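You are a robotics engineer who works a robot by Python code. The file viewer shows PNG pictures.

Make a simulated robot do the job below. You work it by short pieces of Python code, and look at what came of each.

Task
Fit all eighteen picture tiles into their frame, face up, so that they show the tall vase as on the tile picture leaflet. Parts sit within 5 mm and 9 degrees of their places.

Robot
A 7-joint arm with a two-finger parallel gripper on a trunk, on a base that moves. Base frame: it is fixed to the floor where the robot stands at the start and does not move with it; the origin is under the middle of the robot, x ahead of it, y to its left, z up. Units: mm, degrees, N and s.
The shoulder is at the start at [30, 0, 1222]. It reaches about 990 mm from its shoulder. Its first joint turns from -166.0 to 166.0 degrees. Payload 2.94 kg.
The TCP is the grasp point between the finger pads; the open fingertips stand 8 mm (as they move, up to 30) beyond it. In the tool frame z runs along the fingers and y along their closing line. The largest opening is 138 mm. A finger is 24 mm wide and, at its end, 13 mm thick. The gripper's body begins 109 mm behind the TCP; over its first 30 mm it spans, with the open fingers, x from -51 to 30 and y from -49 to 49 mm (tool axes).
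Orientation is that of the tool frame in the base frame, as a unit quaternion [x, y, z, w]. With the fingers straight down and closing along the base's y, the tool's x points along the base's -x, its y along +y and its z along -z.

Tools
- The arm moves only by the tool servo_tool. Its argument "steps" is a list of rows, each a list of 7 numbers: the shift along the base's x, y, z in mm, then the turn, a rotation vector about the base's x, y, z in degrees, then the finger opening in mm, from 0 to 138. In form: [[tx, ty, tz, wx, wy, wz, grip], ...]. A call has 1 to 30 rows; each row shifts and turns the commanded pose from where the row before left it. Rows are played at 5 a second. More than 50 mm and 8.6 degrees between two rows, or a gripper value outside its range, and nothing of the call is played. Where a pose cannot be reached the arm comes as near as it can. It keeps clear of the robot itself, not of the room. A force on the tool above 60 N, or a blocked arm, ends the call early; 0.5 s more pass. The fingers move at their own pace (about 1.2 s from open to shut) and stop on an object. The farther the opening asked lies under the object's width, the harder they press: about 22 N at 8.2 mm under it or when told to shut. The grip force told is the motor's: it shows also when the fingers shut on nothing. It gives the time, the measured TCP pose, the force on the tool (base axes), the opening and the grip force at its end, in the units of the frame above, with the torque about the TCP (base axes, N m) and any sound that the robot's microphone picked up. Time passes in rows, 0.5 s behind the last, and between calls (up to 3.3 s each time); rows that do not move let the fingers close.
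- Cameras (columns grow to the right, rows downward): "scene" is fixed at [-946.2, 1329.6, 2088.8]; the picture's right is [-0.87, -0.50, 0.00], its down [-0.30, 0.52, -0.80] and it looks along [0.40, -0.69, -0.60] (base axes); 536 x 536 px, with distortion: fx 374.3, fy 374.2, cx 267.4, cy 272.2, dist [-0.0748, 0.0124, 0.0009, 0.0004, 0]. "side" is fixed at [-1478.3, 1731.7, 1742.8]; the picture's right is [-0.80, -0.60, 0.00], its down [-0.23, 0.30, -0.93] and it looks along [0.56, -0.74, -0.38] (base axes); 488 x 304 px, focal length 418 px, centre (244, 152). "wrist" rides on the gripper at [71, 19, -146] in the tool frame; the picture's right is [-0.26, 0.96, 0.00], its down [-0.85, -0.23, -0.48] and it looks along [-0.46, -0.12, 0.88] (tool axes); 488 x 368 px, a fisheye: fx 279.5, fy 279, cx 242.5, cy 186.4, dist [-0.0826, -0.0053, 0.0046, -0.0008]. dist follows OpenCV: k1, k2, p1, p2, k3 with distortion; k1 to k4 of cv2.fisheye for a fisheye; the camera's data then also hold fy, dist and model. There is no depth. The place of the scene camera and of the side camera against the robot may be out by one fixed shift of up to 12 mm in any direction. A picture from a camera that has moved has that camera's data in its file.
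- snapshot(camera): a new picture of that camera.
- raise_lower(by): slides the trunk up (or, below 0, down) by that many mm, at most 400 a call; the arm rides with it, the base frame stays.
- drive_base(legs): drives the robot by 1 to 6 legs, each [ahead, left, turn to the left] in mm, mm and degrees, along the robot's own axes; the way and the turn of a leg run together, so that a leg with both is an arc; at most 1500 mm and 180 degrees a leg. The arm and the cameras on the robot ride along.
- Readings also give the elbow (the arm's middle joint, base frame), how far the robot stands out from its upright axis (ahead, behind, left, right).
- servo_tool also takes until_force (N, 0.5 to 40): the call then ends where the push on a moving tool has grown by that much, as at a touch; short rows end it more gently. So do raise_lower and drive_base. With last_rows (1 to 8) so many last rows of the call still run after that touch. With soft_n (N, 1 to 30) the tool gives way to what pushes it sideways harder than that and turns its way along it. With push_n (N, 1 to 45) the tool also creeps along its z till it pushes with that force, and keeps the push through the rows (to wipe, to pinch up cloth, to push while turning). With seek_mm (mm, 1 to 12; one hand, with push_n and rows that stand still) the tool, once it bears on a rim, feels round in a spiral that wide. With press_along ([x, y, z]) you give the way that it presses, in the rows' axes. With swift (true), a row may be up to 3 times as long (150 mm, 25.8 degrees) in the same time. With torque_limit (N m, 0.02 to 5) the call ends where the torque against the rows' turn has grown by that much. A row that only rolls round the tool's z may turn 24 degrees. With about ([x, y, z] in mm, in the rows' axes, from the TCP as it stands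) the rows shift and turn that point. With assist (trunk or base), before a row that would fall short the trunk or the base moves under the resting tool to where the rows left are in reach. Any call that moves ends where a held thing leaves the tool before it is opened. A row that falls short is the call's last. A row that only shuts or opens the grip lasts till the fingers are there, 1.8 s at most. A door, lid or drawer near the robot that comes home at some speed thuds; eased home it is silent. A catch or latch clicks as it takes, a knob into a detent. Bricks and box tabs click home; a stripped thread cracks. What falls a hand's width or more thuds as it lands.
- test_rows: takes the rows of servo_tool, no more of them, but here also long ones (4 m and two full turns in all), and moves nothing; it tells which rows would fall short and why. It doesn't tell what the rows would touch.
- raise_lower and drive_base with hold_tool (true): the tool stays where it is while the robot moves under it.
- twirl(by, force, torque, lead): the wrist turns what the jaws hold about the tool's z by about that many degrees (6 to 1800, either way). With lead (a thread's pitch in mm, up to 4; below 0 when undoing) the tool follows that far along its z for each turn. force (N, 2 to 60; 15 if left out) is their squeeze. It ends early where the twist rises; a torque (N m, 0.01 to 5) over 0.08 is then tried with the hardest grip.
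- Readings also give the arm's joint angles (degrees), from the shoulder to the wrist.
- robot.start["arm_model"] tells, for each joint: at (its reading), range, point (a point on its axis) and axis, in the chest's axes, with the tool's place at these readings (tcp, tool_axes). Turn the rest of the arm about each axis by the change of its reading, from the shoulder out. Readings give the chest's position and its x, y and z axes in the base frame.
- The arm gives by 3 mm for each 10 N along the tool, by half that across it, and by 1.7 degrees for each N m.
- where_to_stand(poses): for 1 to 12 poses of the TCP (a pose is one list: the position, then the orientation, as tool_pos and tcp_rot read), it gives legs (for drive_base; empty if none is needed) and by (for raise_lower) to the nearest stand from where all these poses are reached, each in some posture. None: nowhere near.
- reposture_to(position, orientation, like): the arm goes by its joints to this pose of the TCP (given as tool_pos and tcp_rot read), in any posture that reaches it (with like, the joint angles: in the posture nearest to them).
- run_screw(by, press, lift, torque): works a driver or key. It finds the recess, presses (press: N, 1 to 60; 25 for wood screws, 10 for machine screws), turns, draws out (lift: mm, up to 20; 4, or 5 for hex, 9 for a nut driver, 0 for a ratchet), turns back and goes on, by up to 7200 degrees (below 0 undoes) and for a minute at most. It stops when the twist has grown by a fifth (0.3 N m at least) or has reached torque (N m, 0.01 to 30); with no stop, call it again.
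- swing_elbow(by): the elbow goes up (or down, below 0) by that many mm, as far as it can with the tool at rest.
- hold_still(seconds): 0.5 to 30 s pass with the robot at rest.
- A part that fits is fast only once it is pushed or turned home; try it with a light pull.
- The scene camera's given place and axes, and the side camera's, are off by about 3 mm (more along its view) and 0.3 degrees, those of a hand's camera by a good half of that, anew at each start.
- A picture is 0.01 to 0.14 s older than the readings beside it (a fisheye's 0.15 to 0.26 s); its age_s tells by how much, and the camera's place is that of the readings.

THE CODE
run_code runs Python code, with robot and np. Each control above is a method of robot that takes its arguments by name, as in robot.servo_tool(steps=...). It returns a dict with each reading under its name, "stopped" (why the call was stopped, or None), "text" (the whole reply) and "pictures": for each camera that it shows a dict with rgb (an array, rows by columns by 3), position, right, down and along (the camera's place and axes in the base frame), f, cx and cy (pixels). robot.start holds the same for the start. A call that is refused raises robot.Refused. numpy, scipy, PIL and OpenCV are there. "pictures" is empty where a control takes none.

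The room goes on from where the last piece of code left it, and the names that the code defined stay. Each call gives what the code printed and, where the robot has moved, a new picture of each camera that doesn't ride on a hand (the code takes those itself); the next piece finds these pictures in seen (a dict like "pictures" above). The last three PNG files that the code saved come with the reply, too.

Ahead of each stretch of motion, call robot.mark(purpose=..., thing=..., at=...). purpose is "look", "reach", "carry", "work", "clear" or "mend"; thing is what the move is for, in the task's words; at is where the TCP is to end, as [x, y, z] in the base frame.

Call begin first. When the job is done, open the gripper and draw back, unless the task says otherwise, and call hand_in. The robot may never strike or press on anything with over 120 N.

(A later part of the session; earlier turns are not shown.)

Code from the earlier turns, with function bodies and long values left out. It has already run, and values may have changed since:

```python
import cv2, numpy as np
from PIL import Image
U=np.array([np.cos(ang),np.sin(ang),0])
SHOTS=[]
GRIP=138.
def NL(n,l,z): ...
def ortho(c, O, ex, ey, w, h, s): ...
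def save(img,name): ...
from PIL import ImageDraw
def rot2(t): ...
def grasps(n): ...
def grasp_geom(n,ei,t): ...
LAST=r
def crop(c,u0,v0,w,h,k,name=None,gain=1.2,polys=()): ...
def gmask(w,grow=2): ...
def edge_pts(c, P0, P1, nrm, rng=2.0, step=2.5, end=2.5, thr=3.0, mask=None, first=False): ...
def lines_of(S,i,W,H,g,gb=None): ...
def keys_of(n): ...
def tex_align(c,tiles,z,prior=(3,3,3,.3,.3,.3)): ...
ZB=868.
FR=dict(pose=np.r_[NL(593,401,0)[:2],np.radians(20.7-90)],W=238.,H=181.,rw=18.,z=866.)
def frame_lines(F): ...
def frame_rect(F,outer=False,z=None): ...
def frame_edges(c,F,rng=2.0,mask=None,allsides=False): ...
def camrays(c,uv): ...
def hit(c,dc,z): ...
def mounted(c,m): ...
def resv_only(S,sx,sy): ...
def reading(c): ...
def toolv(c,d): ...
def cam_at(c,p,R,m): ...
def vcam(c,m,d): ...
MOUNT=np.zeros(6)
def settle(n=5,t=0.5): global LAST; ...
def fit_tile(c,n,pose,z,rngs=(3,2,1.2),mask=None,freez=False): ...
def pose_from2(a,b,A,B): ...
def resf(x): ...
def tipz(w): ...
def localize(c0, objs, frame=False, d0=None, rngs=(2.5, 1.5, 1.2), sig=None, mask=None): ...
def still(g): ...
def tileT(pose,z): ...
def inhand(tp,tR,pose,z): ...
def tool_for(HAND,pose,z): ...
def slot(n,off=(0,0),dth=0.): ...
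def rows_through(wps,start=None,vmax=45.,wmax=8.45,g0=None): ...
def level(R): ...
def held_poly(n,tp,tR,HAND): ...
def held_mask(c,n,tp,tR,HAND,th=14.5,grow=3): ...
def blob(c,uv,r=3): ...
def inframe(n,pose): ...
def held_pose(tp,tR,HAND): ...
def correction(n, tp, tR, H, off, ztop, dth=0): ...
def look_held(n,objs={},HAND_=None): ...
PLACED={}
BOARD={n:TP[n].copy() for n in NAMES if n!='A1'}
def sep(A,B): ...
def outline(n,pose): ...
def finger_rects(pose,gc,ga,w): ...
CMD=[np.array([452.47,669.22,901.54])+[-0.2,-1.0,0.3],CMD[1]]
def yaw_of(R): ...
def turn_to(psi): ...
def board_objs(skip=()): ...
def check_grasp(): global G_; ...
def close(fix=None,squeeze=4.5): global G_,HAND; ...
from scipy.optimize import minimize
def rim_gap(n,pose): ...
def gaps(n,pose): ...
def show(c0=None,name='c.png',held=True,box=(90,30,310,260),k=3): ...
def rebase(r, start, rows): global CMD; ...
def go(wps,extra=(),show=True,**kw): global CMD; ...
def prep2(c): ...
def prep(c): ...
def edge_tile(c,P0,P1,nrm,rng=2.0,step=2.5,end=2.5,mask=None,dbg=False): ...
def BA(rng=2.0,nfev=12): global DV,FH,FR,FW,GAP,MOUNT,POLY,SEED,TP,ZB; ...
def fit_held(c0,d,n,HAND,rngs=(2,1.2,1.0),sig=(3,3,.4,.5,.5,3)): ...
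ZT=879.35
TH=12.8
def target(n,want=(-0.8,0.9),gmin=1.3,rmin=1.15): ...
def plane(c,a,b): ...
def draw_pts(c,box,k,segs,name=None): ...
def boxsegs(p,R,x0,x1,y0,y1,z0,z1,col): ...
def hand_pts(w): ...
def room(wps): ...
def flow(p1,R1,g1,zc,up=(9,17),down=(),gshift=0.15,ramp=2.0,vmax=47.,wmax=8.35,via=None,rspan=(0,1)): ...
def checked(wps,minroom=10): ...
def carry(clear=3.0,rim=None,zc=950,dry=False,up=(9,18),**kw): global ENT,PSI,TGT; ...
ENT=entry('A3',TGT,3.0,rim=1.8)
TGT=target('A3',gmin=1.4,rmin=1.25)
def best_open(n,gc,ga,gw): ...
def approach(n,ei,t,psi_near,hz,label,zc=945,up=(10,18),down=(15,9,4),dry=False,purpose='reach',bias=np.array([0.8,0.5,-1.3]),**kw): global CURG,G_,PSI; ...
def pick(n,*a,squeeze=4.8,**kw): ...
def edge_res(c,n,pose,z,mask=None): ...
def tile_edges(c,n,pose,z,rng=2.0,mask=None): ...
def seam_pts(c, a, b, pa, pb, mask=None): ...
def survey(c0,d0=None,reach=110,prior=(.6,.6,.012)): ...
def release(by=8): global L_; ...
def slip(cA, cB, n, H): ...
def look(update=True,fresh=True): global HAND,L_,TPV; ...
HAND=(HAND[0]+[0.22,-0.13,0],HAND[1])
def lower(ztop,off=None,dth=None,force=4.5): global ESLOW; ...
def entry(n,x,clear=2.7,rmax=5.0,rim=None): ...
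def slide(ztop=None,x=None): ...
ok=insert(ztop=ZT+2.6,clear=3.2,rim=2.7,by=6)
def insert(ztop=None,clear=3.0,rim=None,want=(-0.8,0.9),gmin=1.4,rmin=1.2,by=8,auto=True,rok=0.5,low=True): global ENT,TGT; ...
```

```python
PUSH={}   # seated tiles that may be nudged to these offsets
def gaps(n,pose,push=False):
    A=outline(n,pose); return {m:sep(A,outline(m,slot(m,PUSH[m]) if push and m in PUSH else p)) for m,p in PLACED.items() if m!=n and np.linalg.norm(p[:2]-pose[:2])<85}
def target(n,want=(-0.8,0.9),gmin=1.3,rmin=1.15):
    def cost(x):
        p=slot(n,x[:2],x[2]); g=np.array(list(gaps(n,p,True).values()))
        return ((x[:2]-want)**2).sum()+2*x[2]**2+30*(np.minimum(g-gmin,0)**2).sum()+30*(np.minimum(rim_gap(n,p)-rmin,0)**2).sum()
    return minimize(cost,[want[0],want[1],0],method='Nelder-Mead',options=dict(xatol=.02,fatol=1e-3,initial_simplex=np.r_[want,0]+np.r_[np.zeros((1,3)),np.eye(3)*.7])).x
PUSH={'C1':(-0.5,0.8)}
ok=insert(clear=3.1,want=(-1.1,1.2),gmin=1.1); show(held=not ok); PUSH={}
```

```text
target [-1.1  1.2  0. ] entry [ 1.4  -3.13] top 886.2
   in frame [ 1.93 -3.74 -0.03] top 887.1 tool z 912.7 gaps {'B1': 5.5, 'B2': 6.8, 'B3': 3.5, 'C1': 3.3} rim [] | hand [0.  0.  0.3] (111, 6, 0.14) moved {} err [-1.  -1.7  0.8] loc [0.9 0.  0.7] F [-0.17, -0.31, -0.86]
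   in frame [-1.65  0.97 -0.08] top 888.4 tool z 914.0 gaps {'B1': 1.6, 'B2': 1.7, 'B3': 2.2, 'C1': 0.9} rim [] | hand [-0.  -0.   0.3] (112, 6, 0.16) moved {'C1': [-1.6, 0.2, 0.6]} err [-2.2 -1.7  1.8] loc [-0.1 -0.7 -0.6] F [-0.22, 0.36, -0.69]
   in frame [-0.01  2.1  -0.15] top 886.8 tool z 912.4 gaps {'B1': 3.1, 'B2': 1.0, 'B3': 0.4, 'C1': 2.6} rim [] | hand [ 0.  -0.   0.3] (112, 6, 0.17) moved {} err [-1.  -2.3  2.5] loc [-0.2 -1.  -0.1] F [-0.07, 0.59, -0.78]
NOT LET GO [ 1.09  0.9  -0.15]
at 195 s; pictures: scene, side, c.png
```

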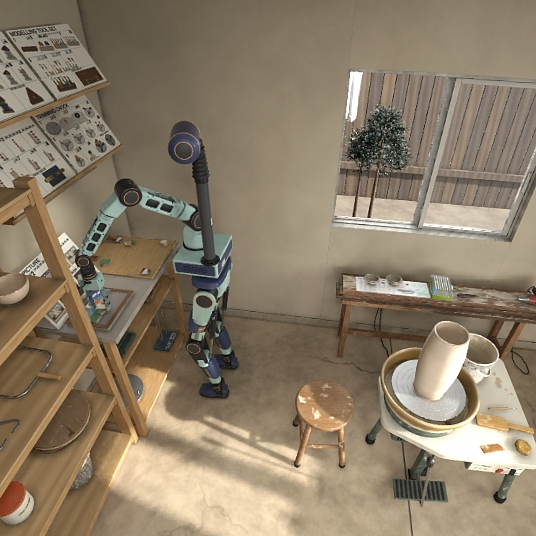

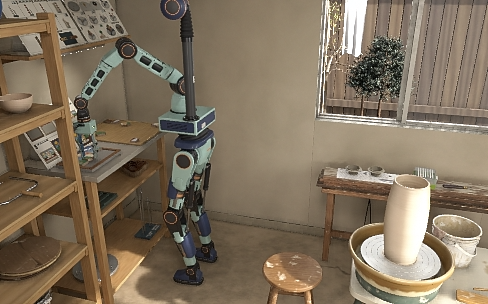

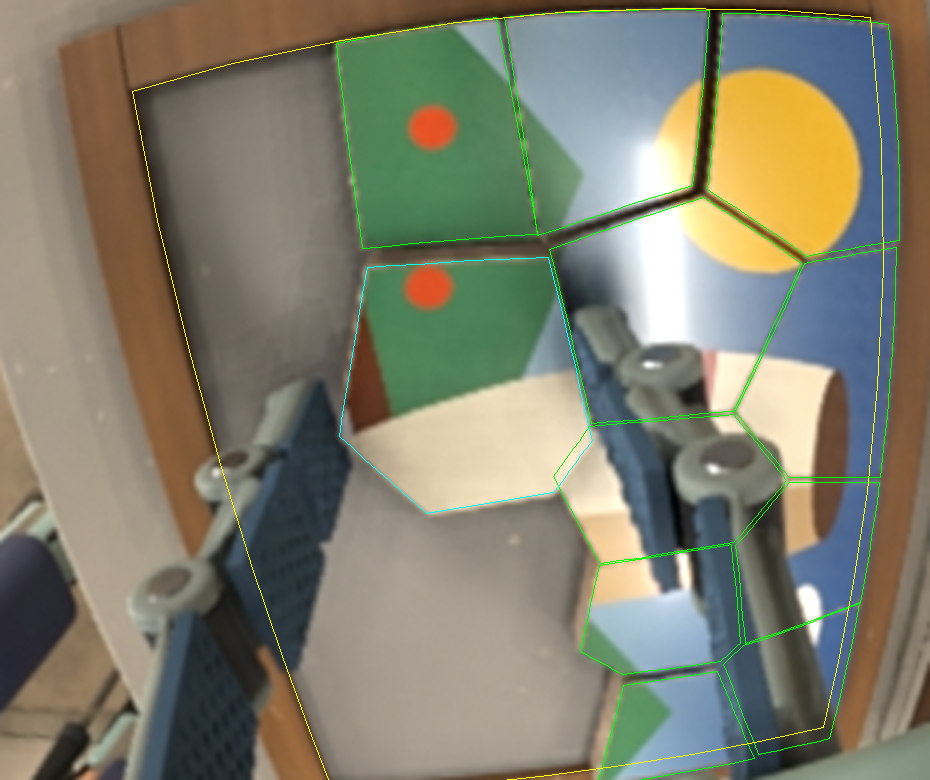

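```python
release(8)
def slide(ztop=None,x=None):
    n=CURG['n']; x=TGT if x is None else x; hz=held_pose(*TPV,HAND)[1]
    p1,R1=correction(n,*TPV,HAND,x[:2],hz if ztop is None else ztop,x[2])
    v=(p1-CMD[0])[:2]; big=np.linalg.norm(v)>1.8
    if big and TPV[0][2]<912.3: p1[2]+=0.5*max(0,(TPV[0]-CMD[0])[2]-0.3)
    p1[:2]+=(0.6*U[:2] if v@U[:2]>2 else 0)
    robot.mark(purpose='carry',thing=CURG['label'],at=[float(v) for v in p1])
    r=go([(p1,R1,GRIP,1.8)],show=False); look(); return r
def insert(ztop=None,clear=3.0,rim=None,want=(-0.8,0.9),gmin=1.4,rmin=1.2,by=8,auto=True,rok=0.5,low=True,tries=1):
    global TGT,ENT
    n=CURG['n']; ztop=911.7-HAND[0][2] if ztop is None else ztop
    if low:
        TGT=target(n,want,gmin,rmin); ENT=entry(n,TGT,clear,rim=rim); print('target',TGT,'entry',ENT,'top',round(ztop,1))
        r=lower(ztop)
    for k in range(tries+1):
        TGT=target(n,want,gmin,rmin); hp,hz=held_pose(*TPV,HAND); e=inframe(n,hp)-TGT
        if hz>ZT+TH-2.5 or hz>ztop+2.5 or np.abs(LAST['mean force']).max()>3: print('HELD UP BY SOMETHING'); return False
        g=np.array([v for v in gaps(n,hp).values()]); gt=np.array([v for v in gaps(n,slot(n,TGT[:2],TGT[2]),True).values()]); near=gt<4
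        good=np.linalg.norm(e[:2])<1.8 and abs(e[2])<0.9 and (g-gt)[near].max()<0.9 and (rim_gap(n,hp).min()>rok or hz<ZT+3)
        if good or k==tries: break
        dz=ztop-hz; slide(hz+dz if dz>0.8 else hz)
    if good and auto: release(by); return True
    print('NOT LET GO',e); return False
if pick('C3',1,-3,44,24.5,'vase-and-hill tile (third row, third)'):
    if carry(clear=3.1): show()
```

```text
C2 let go from [-0.01  2.1  -0.15] drop 7.5 -> in frame [-0.68  1.5   0.04] free z 878.7 (32, 0.1, 3) gaps {'B1': 2.5, 'B2': 1.6, 'B3': 1.4, 'C1': 2.0} rim [] neighbours moved {} F [-0.18, -0.18, -0.29]
C3 grasp [724.96  88.78 893.56] yaw 44.0 w 57.6 open 70.6 shift 0.0 finger room 6.5
   rows 21 room to leaflet, shelves, wall [ 65.  80. 174.] every row is in reach
   t 200.4 J [31.4, 56.1, 13.4, 81.9, -15.7, 43.8, -37.3] off [-1.56 -2.18  1.04] F [-0.3, -0.9, -0.3] w 70.5 chest z 1222.6
   loc [-0.69  0.62  0.35 -0.01  0.02  0.04] (160, 0.16) error in tool axes [ 1.56  0.46 -0.29] tool-cmd [-2.25 -1.25  1.59] [ 0.34 -0.08 -0.07] tile [ 0.2   0.11 -0.  ] 868.4 (63, 0.13, 6) F [-0.25, 0.06, -0.24]
C3 closed: w 57.4 (model 57.6) force 9.6 F [0.2, -0.23, 0.2] tile moved [-0.37  0.58] -0.7 z 867.8 (55, 0.19, 5) in hand [-4.59 -1.68 24.7 ]
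C3 target [-0.84  0.74 -0.04] entry [ 1.09 -1.56] hover [406.51 531.16 921.85] yaw 99.1
   rows 18 room to leaflet, shelves, wall [ 78. 188. 174.] every row is in reach
   t 206.0 J [-18.5, 44.0, 25.7, 106.4, -30.5, 36.2, -17.3] off [-2.81 -0.26  1.35] F [-0.2, 0.2, -0.9] w 57.4 chest z 1222.1
   in frame [ 1.17 -3.78 -0.26] top 897.9 tool z 922.6 gaps {'B3': 7.2, 'B4': 5.2, 'C2': 3.4} rim [] | hand [-0.1 -0.1  0.5] (92, 5, 0.2) moved {'A4': [0.5, 0.1, -0.1], 'B4': [1.0, -0.3, 0.0], 'B5': [0.6, -0.1, -0.1]} err [-2.1 -1.   0.7] loc [ 0.9 -0.5 -0.8] F [0.04, 0.3, -0.74]
at 207 s; pictures: scene, side, c.png
```

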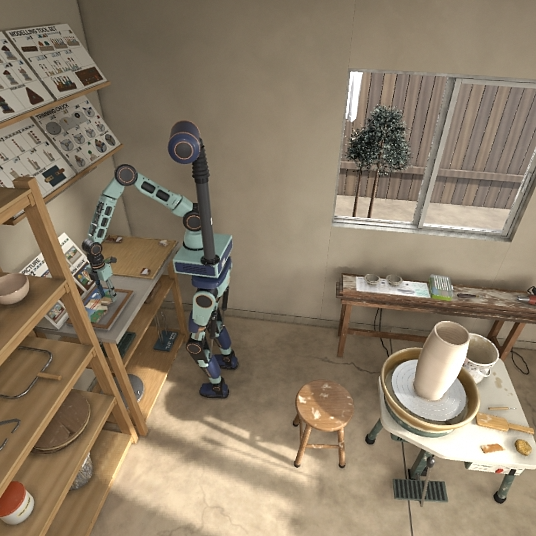

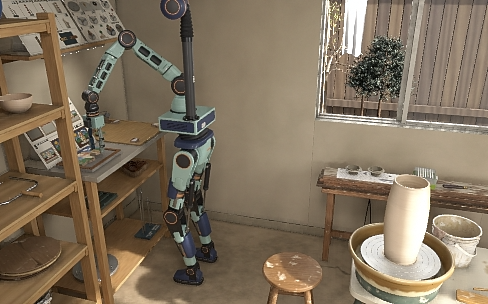

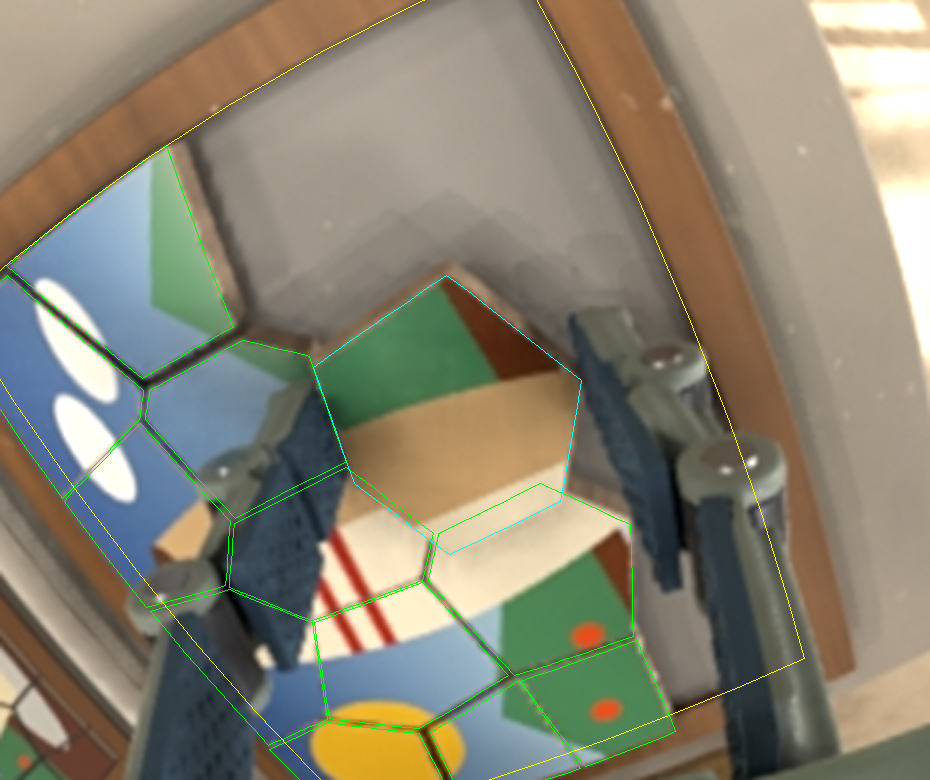

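```python
ESLOW=np.array([-1.0,-1.3]); print({m:inframe(m,p).round(1).tolist() for m,p in PLACED.items()})
PUSH={'B4':(-1.4,0.9)}
ok=insert(clear=3.1,want=(-1.3,1.4),gmin=1.1); show(held=not ok); PUSH={}
```

```text
{'A1': [-0.3, 1.2, -0.0], 'A2': [-0.4, 0.2, 0.0], 'A3': [-0.6, 0.2, -0.2], 'A4': [-1.5, 0.1, 0.0], 'B1': [-1.1, -0.1, -0.6], 'B2': [0.3, 1.3, 0.1], 'B3': [-0.8, 1.3, -0.6], 'B4': [-1.3, 0.2, -0.1], 'B5': [0.8, 0.3, 0.5], 'C1': [-1.2, 0.8, 1.2], 'C2': [-0.6, 1.6, 0.0]}
target [-1.3  1.4  0. ] entry [ 0.83 -2.28] top 887.0
   in frame [ 1.01 -2.47 -0.23] top 886.4 tool z 911.0 gaps {'B3': 6.0, 'B4': 4.0, 'C2': 3.2} rim [] | hand [ 0.  -0.   0.2] (94, 5, 0.21) moved {'B4': [0.4, -0.0, 0.0]} err [-1.7 -1.4  0.1] loc [ 0.8 -0.9 -0.1] F [0.03, -0.08, -1.19]
   in frame [0.   2.39 0.27] top 886.6 tool z 911.3 gaps {'B3': 1.0, 'B4': -0.5, 'C2': 2.3} rim [] | hand [0.  0.  0.2] (95, 5, 0.23) moved {} err [-0.9 -2.4  0.3] loc [ 0.7 -1.7 -0.6] F [0.16, -0.28, -1.01]
NOT LET GO [1.23 0.99 0.27]
at 210 s; pictures: scene, side, c.png
```

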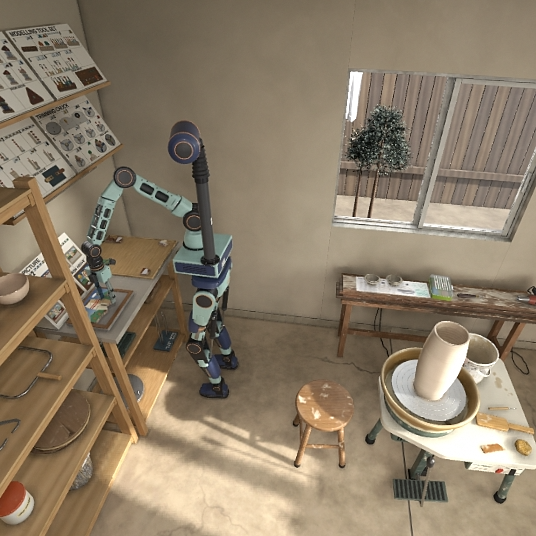

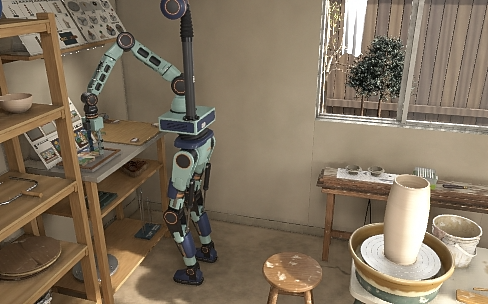

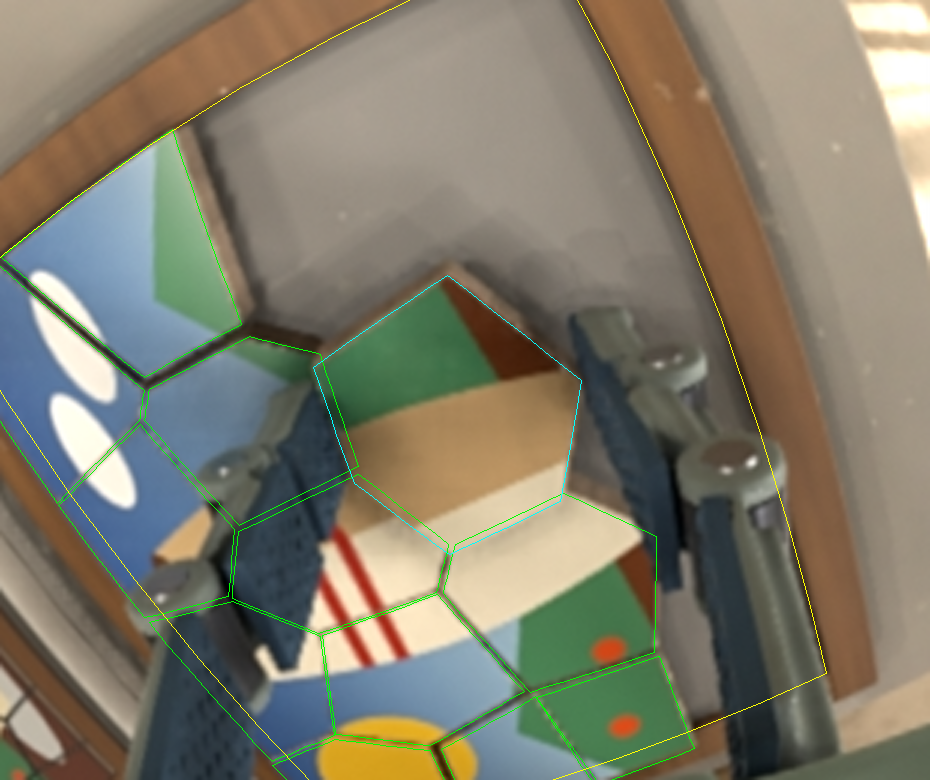

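```python
release(8); print({m:inframe(m,p).round(1).tolist() for m,p in PLACED.items()}); show(held=False,name='d.png')
if pick('C4',1,7,31,24.8,'two-flower tile (third row, right)',via=[NL(600,80,0)]):
    if carry(clear=3.1,via=[NL(600,60,0)]): show()
```

```text
C3 let go from [0.   2.39 0.27] drop 7.2 -> in frame [0.14 2.51 0.34] free z 878.5 (35, 0.09, 3) gaps {'B3': 0.8, 'B4': 0.2, 'C2': 2.0} rim [] neighbours moved {'B4': [-0.2, 0.9, 0.0], 'C2': [0.4, -0.1, -0.0]} F [0.43, -0.09, -0.01]
{'A1': [-0.2, 1.2, -0.0], 'A2': [-0.4, 0.2, 0.0], 'A3': [-0.2, 0.3, -0.1], 'A4': [-1.3, 0.0, -0.0], 'B1': [-1.1, -0.1, -0.6], 'B2': [0.7, 1.3, 0.1], 'B3': [-0.2, 1.3, -0.5], 'B4': [-0.8, 1.1, -0.0], 'B5': [0.8, 0.2, 0.5], 'C1': [-1.1, 0.8, 1.2], 'C2': [-0.1, 1.5, -0.0], 'C3': [0.1, 2.5, 0.3]}
C4 grasp [706.81 312.1  893.86] yaw 31.1 w 53.8 open 65.6 shift 0.0 finger room 6.5
   rows 16 room to leaflet, shelves, wall [ 30. 185. 124.] every row is in reach
   t 214.3 J [6.9, 56.8, 10.1, 79.2, -11.8, 45.0, -5.1] off [-3.41 -2.2   1.34] F [0.1, 0.2, -0.5] w 66.1 chest z 1222.1
   loc [ 0.21  0.2   1.37 -0.02 -0.01 -0.08] (195, 0.16) error in tool axes [ 2.97 -0.08 -1.71] tool-cmd [-3.3  -2.1   3.01] [ 0.27 -0.06 -0.06] tile [0.07 0.05 0.  ] 868.7 (61, 0.15, 6) F [-0.3, -0.11, -0.05]
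C4 closed: w 54.0 (model 53.8) force 10.7 F [0.37, 0.49, 0.5] tile moved [-0.34  0.11] 0.3 z 868.6 (52, 0.14, 6) in hand [ 6.85 -4.79 24.66]
C4 target [-0.16  0.83  0.12] entry [ 2.09 -1.85] hover [430.48 488.53 921.81] yaw 99.3
   rows 15 room to leaflet, shelves, wall [ 35. 236. 121.] every row is in reach
   t 220.7 J [-12.9, 41.2, 24.7, 111.4, -29.8, 33.4, -22.7] off [-1.48 -4.23  1.59] F [-0.8, 0.2, -0.3] w 54.0 chest z 1221.2
   in frame [ 4.9  -4.77 -0.22] top 898.8 tool z 923.5 gaps {'B5': 5.4, 'C3': 5.4} rim [-3.2] | hand [0.1 0.1 0.5] (83, 6, 0.11) moved {'B5': [-0.6, -0.0, 0.4]} err [-1.7 -3.8  1.7] loc [-0.1  0.5  0.4] F [0.38, -0.08, -0.98]
at 221 s; pictures: scene, side, d.png, c.png
```

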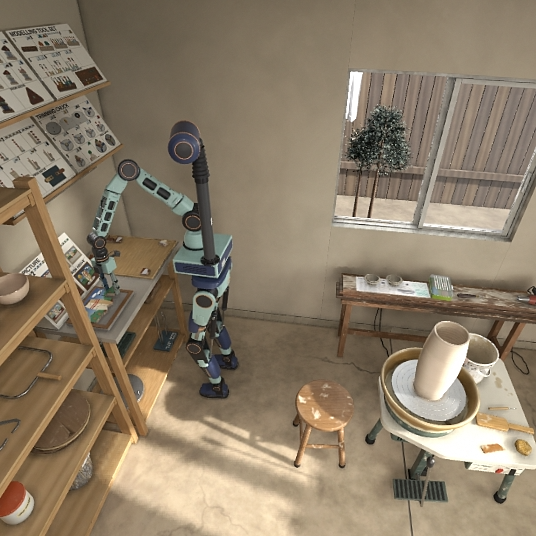

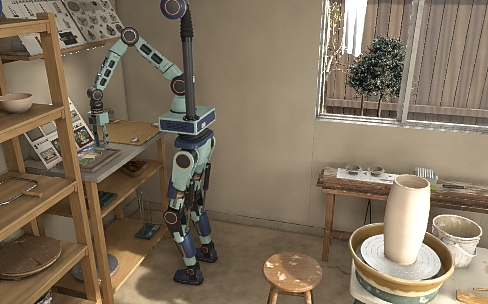

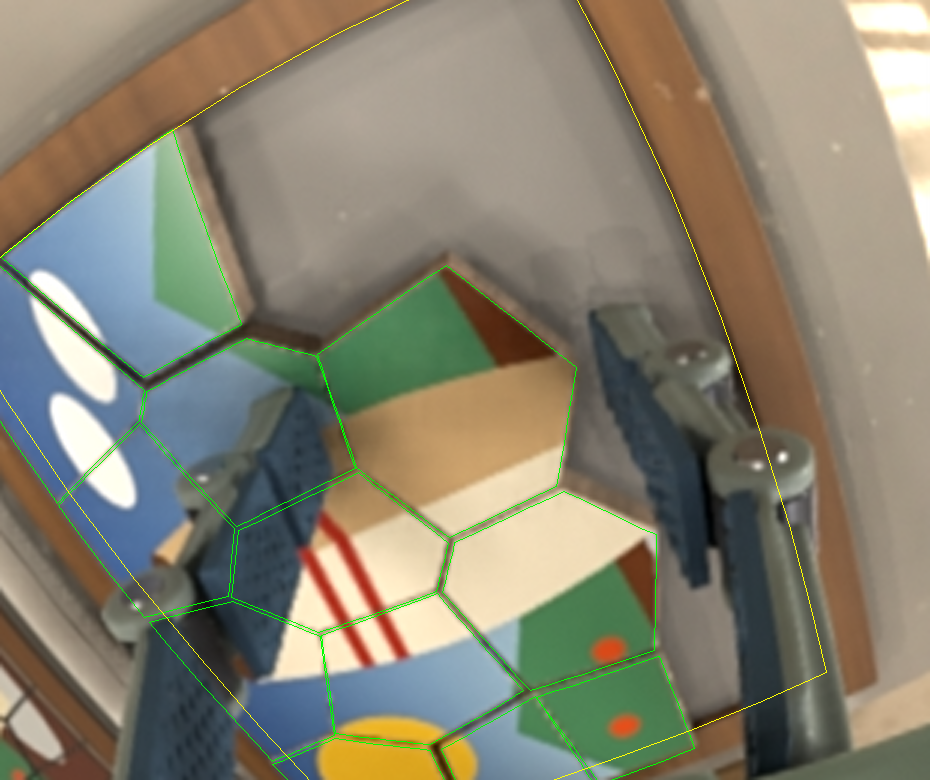

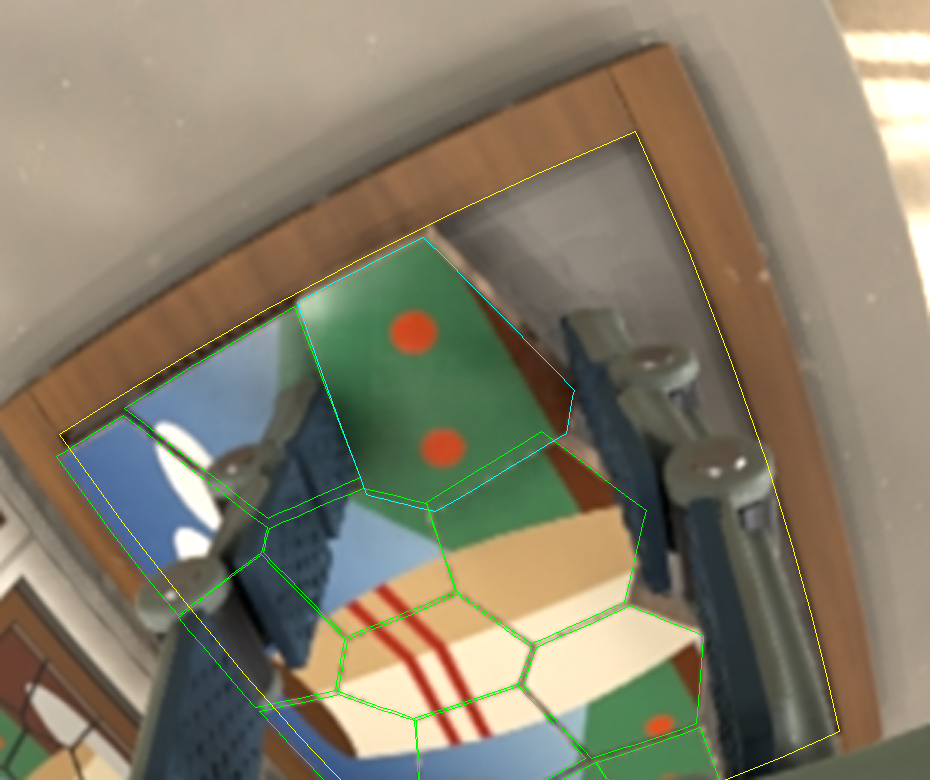

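```python
off=np.array([-1.5,-1.7,0.4]); CMD=[CMD[0]+off,CMD[1]]; ESLOW=np.array([-1.3,-1.9])-off[:2]
PUSH={'C3':(-0.9,2.1),'B5':(-0.2,1.0)}
ok=insert(clear=3.1,want=(-1.2,1.5),gmin=1.1,rok=1.7); show(held=not ok); PUSH={}
```

```text
target [-1.2  1.5  0. ] entry [ 2.01 -2.33] top 887.0
   in frame [ 0.67 -1.42  0.31] top 886.5 tool z 911.2 gaps {'B4': 4.7, 'B5': 3.0, 'C3': 1.8} rim [1.1] | hand [0.1 0.  0.1] (86, 6, 0.11) moved {} err [0.4 0.3 0.8] loc [-0.8  0.5 -0.1] F [0.27, -0.09, -0.17]
   in frame [-1.86  1.48 -0.17] top 887.1 tool z 911.7 gaps {'B4': 0.8, 'B5': 0.5, 'C3': -0.4} rim [3.6] | hand [0.  0.  0.5] (80, 5, 0.09) moved {} err [-0.4  0.8  1.1] loc [ 0.   0.9 -0.5] F [0.25, 0.13, -0.79]
C4 let go from [-1.86  1.48 -0.17] drop 7.7 -> in frame [-1.73  0.83 -0.2 ] free z 879.7 (29, 0.06, 3) gaps {'B4': 1.4, 'B5': 1.2, 'C3': -0.2} rim [3.5] neighbours moved {} F [-0.24, -0.03, -0.22]
at 226 s; pictures: scene, side, c.png
```

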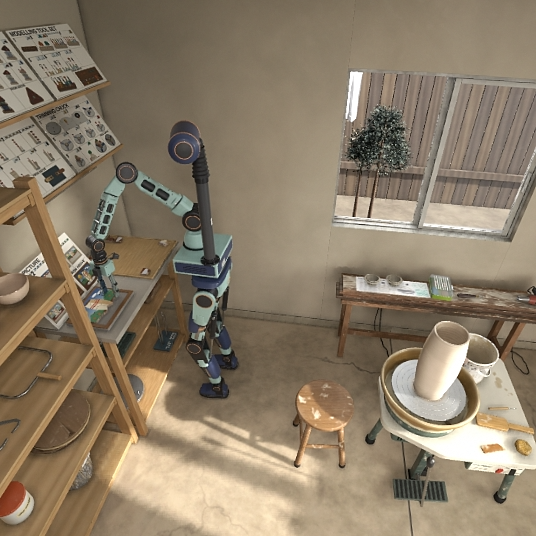

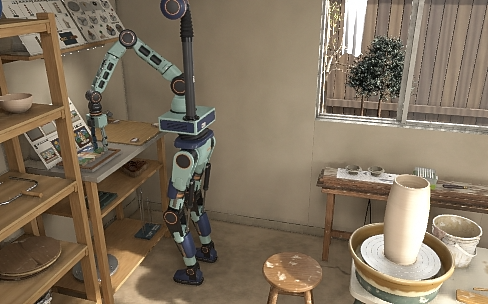

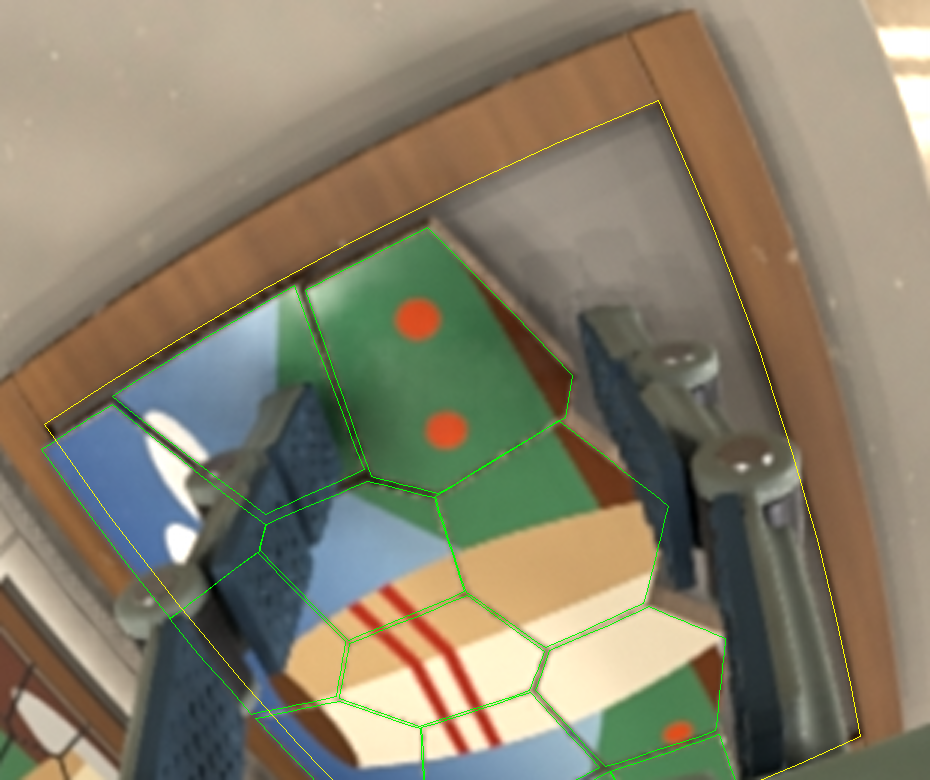

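```python
print({m:inframe(m,p).round(1).tolist() for m,p in PLACED.items()})
for n in ('D5','D4','D3','D2','D1'):
    print(n,round(np.degrees(slot(n)[2]-BOARD[n][2])%360))
    for g in grasps(n): print('   ',*g,'yaw',round((g[1]+np.degrees(BOARD[n][2]))%180-90))
BIAS=np.array([0.6,0.3,-1.3])
approach('D5',2,-8,125,25.0,'brown corner tile (bottom row, right)',via=[NL(600,30,0)],bias=BIAS,dry=True)
```

```text
{'A1': [-0.2, 1.2, -0.0], 'A2': [-0.4, 0.2, 0.0], 'A3': [-0.2, 0.3, -0.1], 'A4': [-2.2, -0.0, 0.0], 'B1': [-1.1, -0.1, -0.6], 'B2': [0.7, 1.2, 0.1], 'B3': [-0.3, 1.3, -0.5], 'B4': [-0.9, 1.1, 0.0], 'B5': [0.0, 0.2, 0.9], 'C1': [-1.1, 0.8, 1.2], 'C2': [-0.1, 1.5, -0.0], 'C3': [-0.1, 2.5, 0.4], 'C4': [-1.7, 0.8, -0.2]}
D5 3
    0 270 w 55.7 edge -17 18 vertex at 17.7 slopes 90 17 len 56 47 yaw -72
    1 0 w 45.0 edge -25 31 vertex at 17.2 slopes 73 14 len 47 43 yaw 18
    2 107 w 53.3 edge -26 21 vertex at -9.8 slopes 17 73 len 34 56 yaw -55
    3 194 w 47.0 edge -23 20 vertex at -25.6 slopes 14 93 len 56 47 yaw 32
D4 187
    0 270 w 48.0 edge -28 28 vertex at 8.5 slopes 33 24 len 11 38 yaw -76
    1 14 w 54.1 edge -25 19 vertex at -11.3 slopes 16 76 len 32 56 yaw 28
    3 114 w 51.8 edge -20 19 vertex at -18.1 slopes 24 80 len 56 43 yaw -52
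    4 178 w 55.8 edge -13 20 vertex at 17.7 slopes 88 16 len 56 43 yaw 12
D3 106
    0 270 w 49.0 edge -23 25 vertex at -0.8 slopes 32 36 len 31 29 yaw 5
    1 358 w 49.7 edge -19 13 vertex at 11.7 slopes 52 3 len 29 32 yaw -87
    2 58 w 53.6 edge -15 16 vertex at 9.4 slopes 57 32 len 32 48 yaw -27
    3 126 w 54.6 edge -17 12 vertex at -8.4 slopes 36 52 len 48 32 yaw 41
    4 181 w 49.7 edge -13 19 vertex at -12.3 slopes 3 57 len 32 31 yaw -84
D2 176
    0 270 w 45.4 edge -26 26 vertex at -12.7 slopes 19 42 len 41 0 yaw -65
    1 1 w 52.7 edge -18 14 vertex at -17.2 slopes 17 89 len 47 53 yaw 26
    2 71 w 47.4 edge -20 21 vertex at 19.1 slopes 87 19 len 47 53 yaw -84
    4 163 w 50.6 edge -23 24 vertex at 9.4 slopes 73 17 len 53 32 yaw 8
D1 356
    0 270 w 47.6 edge -18 15 vertex at -17.8 slopes 3 90 len 46 48 yaw -65
    1 343 w 45.0 edge -18 29 vertex at 18.1 slopes 77 17 len 46 48 yaw 8
    2 87 w 47.5 edge -27 19 vertex at 16.3 slopes 87 3 len 48 33 yaw -68
    3 180 w 46.1 edge -24 23 vertex at -21.4 slopes 17 87 len 47 46 yaw 25
D5 grasp [802.41 299.76 894.06] yaw 124.7 w 54.2 open 67.2 shift 0.0 finger room 6.5
   rows 18 room to leaflet, shelves, wall [ 61. 233.  36.] every row is in reach
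at 226 s; pictures: scene, side
```

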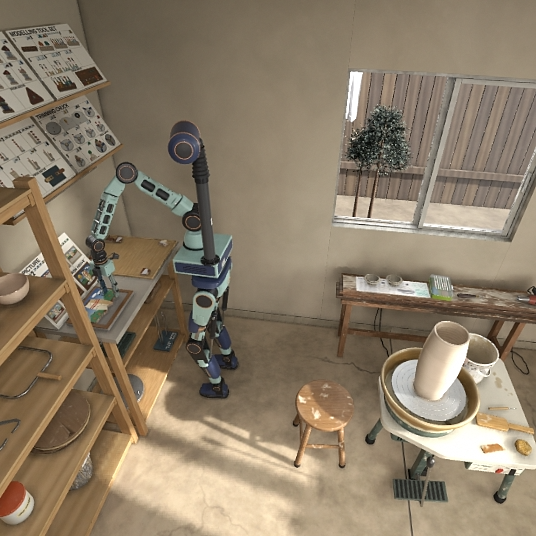

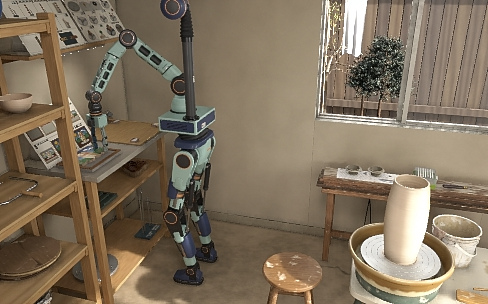

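```python
_localize=localize
def localize(c0,objs,frame=False,**kw):
    try: return _localize(c0,objs,frame=frame,**kw)
    except ValueError: return np.zeros(6),(0,0)
def close(fix=None,squeeze=4.5):
    global G_,HAND
    n=CURG['n']; wps=[]; extra=[still(CURG['gw']-squeeze)]; dpre=G_['d']
    if fix is not None: wps=[(CMD[0]+fix,CMD[1],GRIP)]; extra=[still(GRIP)]+extra
    r=go(wps,extra=extra,show=False)
    G_=settle(6); d,info=localize(G_,board_objs([n]),rngs=(3,2,1.2)); few=info[0]<60
    if few: d=dpre if fix is None else 0.5*dpre
    tp,tR=toolv(G_,d); G_['d']=d; G_['on_board']=[m for m in BOARD if m!=n]
    m0=gmask(G_['width'],0); c=vcam(G_,MOUNT,d)
    pose,z,inf2=fit_tile(c,n,BOARD[n],ZB,rngs=(3,2,1.2),mask=m0); zf=fit_tile(c,n,pose,ZB,rngs=(1.2,),mask=m0,freez=True)[1]; z=ZB
    if few: z=ZB+0.4*(zf-ZB); pose=fit_tile(c,n,pose,z,rngs=(1.2,),mask=m0)[0]
    HAND=inhand(tp,tR,pose,z); dp=pose-BOARD[n]
    print(n,'closed: w',LAST['width'],'(model %.1f)'%CURG['gw'],'force',LAST['grip_force'],'F',LAST['mean force'],'landmarks',info,'tile moved',dp[:2],round(np.degrees(dp[2]),1),'z',round(zf,1),inf2,'in hand',HAND[0])
    return abs(LAST['width']-CURG['gw'])<2.0 and LAST['grip_force']>5 and np.linalg.norm(dp[:2])<5
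if pick('D5',2,-7,125,25.0,'brown corner tile (bottom row, right)',via=[NL(600,30,0)],bias=np.array([1.5,0.6,-2.0])):
    crop(vcam(G_,MOUNT,G_['d']),130,70,230,180,3,'d.png',gain=1.6,polys=[(held_poly('D5',*toolv(G_,G_['d']),HAND),(0,255,255))])
    if carry(clear=3.1,via=[NL(600,30,0)]): show()
```

```text
D5 grasp [801.84 300.58 894.06] yaw 124.7 w 54.2 open 67.2 shift 0.0 finger room 6.5
   rows 18 room to leaflet, shelves, wall [ 60. 233.  35.] every row is in reach
   t 229.6 J [15.5, 75.5, 31.7, 45.0, -33.5, 66.4, -97.4] off [-2.14 -1.08  2.74] F [-0.1, -0.2, 0.5] w 67.6 chest z 1221.1
   loc [-0.    0.19 -0.18 -0.01  0.01 -0.04] (57, 0.16) error in tool axes [-0.15  0.56 -0.46] tool-cmd [-2.05 -0.79  2.46] [ 0.05  0.42 -0.09] tile [ 0.03 -0.16  0.01] 869.3 (57, 0.15, 4) F [0.13, 0.22, 0.22]
D5 closed: w 54.8 (model 54.2) force 10.7 F [0.53, -0.29, 0.08] landmarks (0, 0) tile moved [-0.44 -0.33] 0.6 z 870.0 (48, 0.18, 4) in hand [-6.62 -2.35 25.22]
D5 target [-0.8  0.9  0. ] entry [-1.02 -0.33] hover [398.8  451.52 922.37] yaw 127.1
   rows 17 room to leaflet, shelves, wall [ 66. 256.  42.] every row is in reach
   t 235.5 J [-7.9, 38.9, 30.0, 120.3, -38.2, 30.3, -41.8] off [-0.2   0.78  0.43] F [-0.3, -0.4, -0.7] w 54.8 chest z 1220.6
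   in frame [-1.54 -0.66 -0.26] top 897.3 tool z 922.5 gaps {'C4': 3.2} rim [3.2, 0.6] | hand [ 0.1 -0.2  0.3] (85, 4, 0.24) moved {} err [-0.6  0.3  0.2] loc [-0.5 -0.2 -0.6] F [0.52, -0.07, -0.77]
at 236 s; pictures: scene, side, d.png, c.png
```

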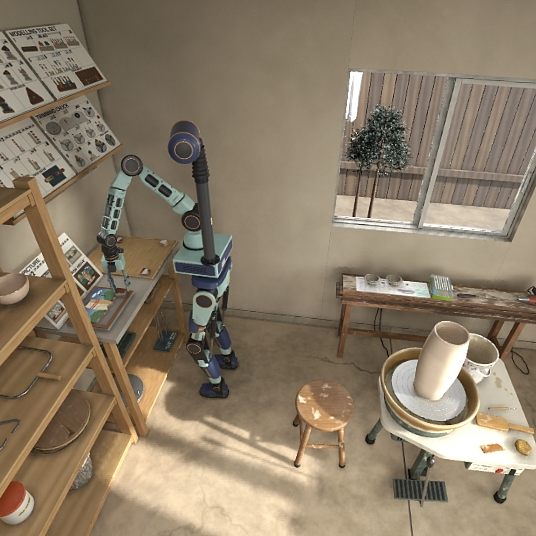

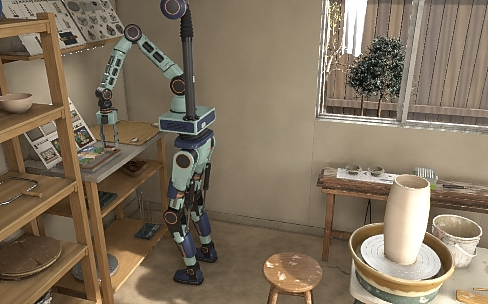

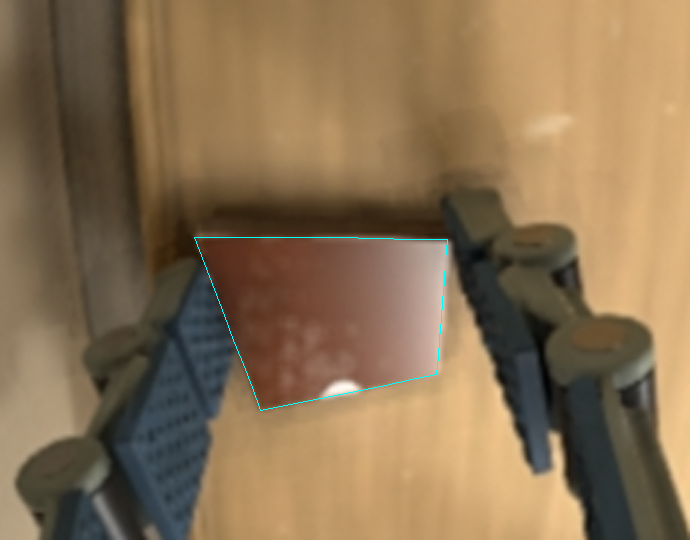

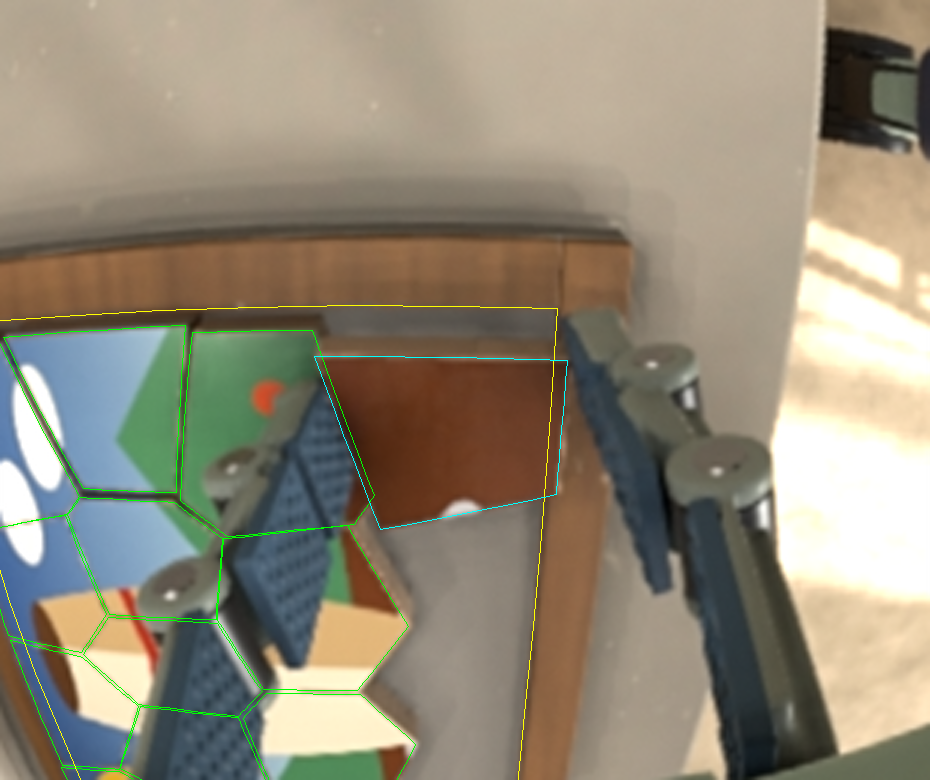

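```python
ESLOW=np.array([0.0,0.0]); PUSH={'C4':(-1.6,1.3)}
ok=insert(clear=3.3,want=(-0.8,1.9),gmin=1.0,rok=2.0); show(held=not ok); PUSH={}
```

```text
target [-0.8  1.9  0. ] entry [-0.8 -0.6] top 886.5
   in frame [-0.78 -0.33  0.2 ] top 887.3 tool z 912.5 gaps {'C4': 3.1} rim [2.5, 0.9] | hand [ 0.1 -0.1  0.3] (88, 4, 0.23) moved {} err [-0.1  0.2  1. ] loc [0.4 0.6 0.3] F [0.1, -0.04, -0.75]
   in frame [-1.1   1.86  0.12] top 888.6 tool z 913.8 gaps {'C4': 0.8} rim [2.9, 3.1] | hand [ 0.1 -0.2  0.4] (89, 4, 0.22) moved {} err [-0.8  0.3  2.3] loc [ 0.1  0.7 -0.2] F [-0.03, -0.17, -0.38]
D5 let go from [-1.1   1.86  0.12] drop 9.2 -> in frame [-0.11  1.25  1.2 ] free z 877.3 (45, 0.07, 3) gaps {'C4': 1.1} rim [1.4, 2.2] neighbours moved {} F [0.01, 0.24, -0.09]
at 240 s; pictures: scene, side, c.png
```

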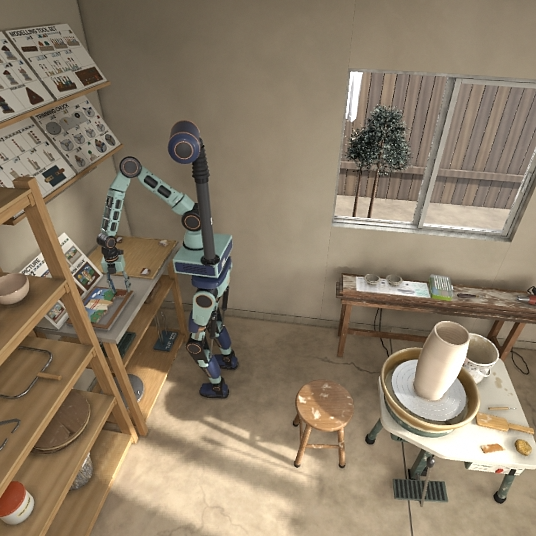

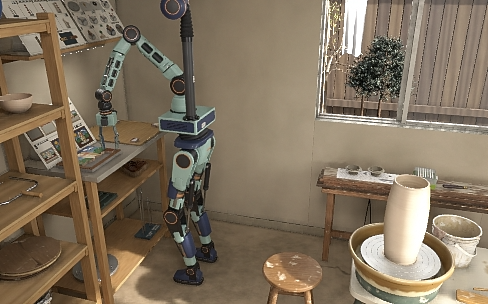

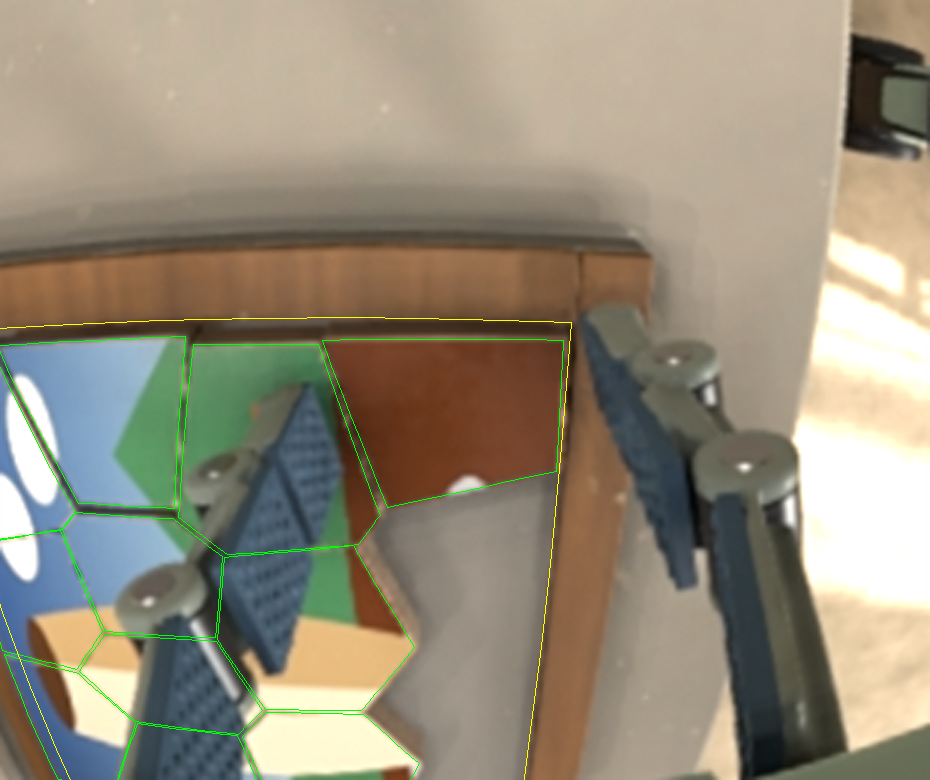

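```python
def frame_res(c0,d,allsides=False):
    c=vcam(c0,MOUNT,d); e=frame_edges(c,FR,2.0,allsides=allsides); N,o=frame_lines(FR); k=e[:,4].astype(int)
    rr=(((hit(c,camrays(c,e[:,:2]),FR['z'])-FR['pose'][:2])@rot2(FR['pose'][2]))*N[k]).sum(1)-o[k]
    return {'LRTBlrtb'[j]:(int((k==j).sum()),round(float(np.median(rr[k==j])),1)) for j in sorted(set(k))}
RS=[c for c in SHOTS if 'placed' in c and 'held' not in c]
for c0 in RS: print(len(c0['placed']),round(yaw_of(reading(c0)[1])),c0['d'].round(1),frame_res(c0,c0['d']))
def fortho(c0,d,x0,y0,w,h,z,s,gain=1.4):
    ex=np.r_[rot2(FR['pose'][2])[:,0],0]; ey=np.r_[rot2(FR['pose'][2])[:,1],0]; O=np.r_[FR['pose'][:2],z]+ex*x0+ey*y0
    return np.clip(ortho(vcam(c0,MOUNT,d),O,ex,-ey,w,h,s)*gain,0,255)
ims=[]
for c0 in (RS[-1],RS[-2],RS[-6]):
    im=Image.fromarray(fortho(c0,c0['d'],90,-60,55,55,FR['z'],8).astype(np.uint8)); dr=ImageDraw.Draw(im)
    for a in(0,FR['rw']):
        x=(FR['W']/2+a-90)*8; y=(FR['H']/2+a-60)*8
        for t in range(0,440,22): dr.point([(x,t),(x,t+1),(t,y),(t+1,y)],fill=(255,255,0))
    ims.append(np.array(im))
save(np.concatenate(ims,1),'c.png')
```

```text
2 -69 [ 0.9  0.8  0.   0.1 -0.   0. ] {'l': (34, 0.4), 't': (18, 0.5), 'b': (38, -0.4)}
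3 -147 [ 1.   0.2 -0.1  0.  -0.  -0. ] {'T': (39, 0.6), 'l': (30, 0.2), 'r': (14, -0.1)}
4 112 [ 0.1 -0.3  0.8 -0.1 -0.1  0. ] {'R': (34, 0.2), 't': (31, 0.4), 'b': (49, -0.1)}
5 34 [ 1.1 -0.1 -0.9 -0.1  0.  -0. ] {'l': (18, 0.0), 'r': (33, 0.0), 't': (32, 0.0), 'b': (34, 0.1)}
6 -15 [ 0.1 -0.8  0.1  0.   0.   0. ] {'l': (29, 0.0), 'r': (17, 0.1), 't': (29, -0.0), 'b': (45, 0.0)}
7 -32 [ 0.3 -0.3  0.8  0.1 -0.   0.1] {'l': (11, -0.0), 'r': (24, -0.0), 't': (26, -0.0), 'b': (41, 0.0)}
8 -61 [ 0.5 -0.4  0.1  0.1  0.   0.1] {'r': (14, -0.0), 't': (24, -0.0), 'b': (42, 0.0)}
9 131 [-0.1 -0.9  0.1 -0.   0.   0.1] {'R': (23, -0.0), 't': (13, -0.0), 'b': (16, -0.0)}
10 15 [ 1.9  0.1  0.4 -0.   0.  -0. ] {'l': (17, -0.0), 'r': (37, 0.0), 't': (14, -0.0), 'b': (53, 0.0)}
11 -62 [-0.1 -0.9 -0.1  0.   0.1  0. ] {'l': (42, -0.0), 't': (39, 0.0), 'b': (22, 0.0)}
12 100 [ 0.8 -1.6 -0.6  0.   0.1 -0. ] {'r': (34, -0.0), 't': (20, 0.1), 'b': (24, 0.0)}
13 99 [ 0.1  0.9 -0.4  0.1  0.   0.1] {'R': (34, 0.0), 't': (11, -0.0), 'b': (36, -0.0)}
14 127 [ 0.2  0.6 -0.1 -0.   0.1  0. ] {'R': (34, -0.1), 't': (37, 0.0), 'b': (2, 0.0)}
at 240 s; pictures: c.png
```

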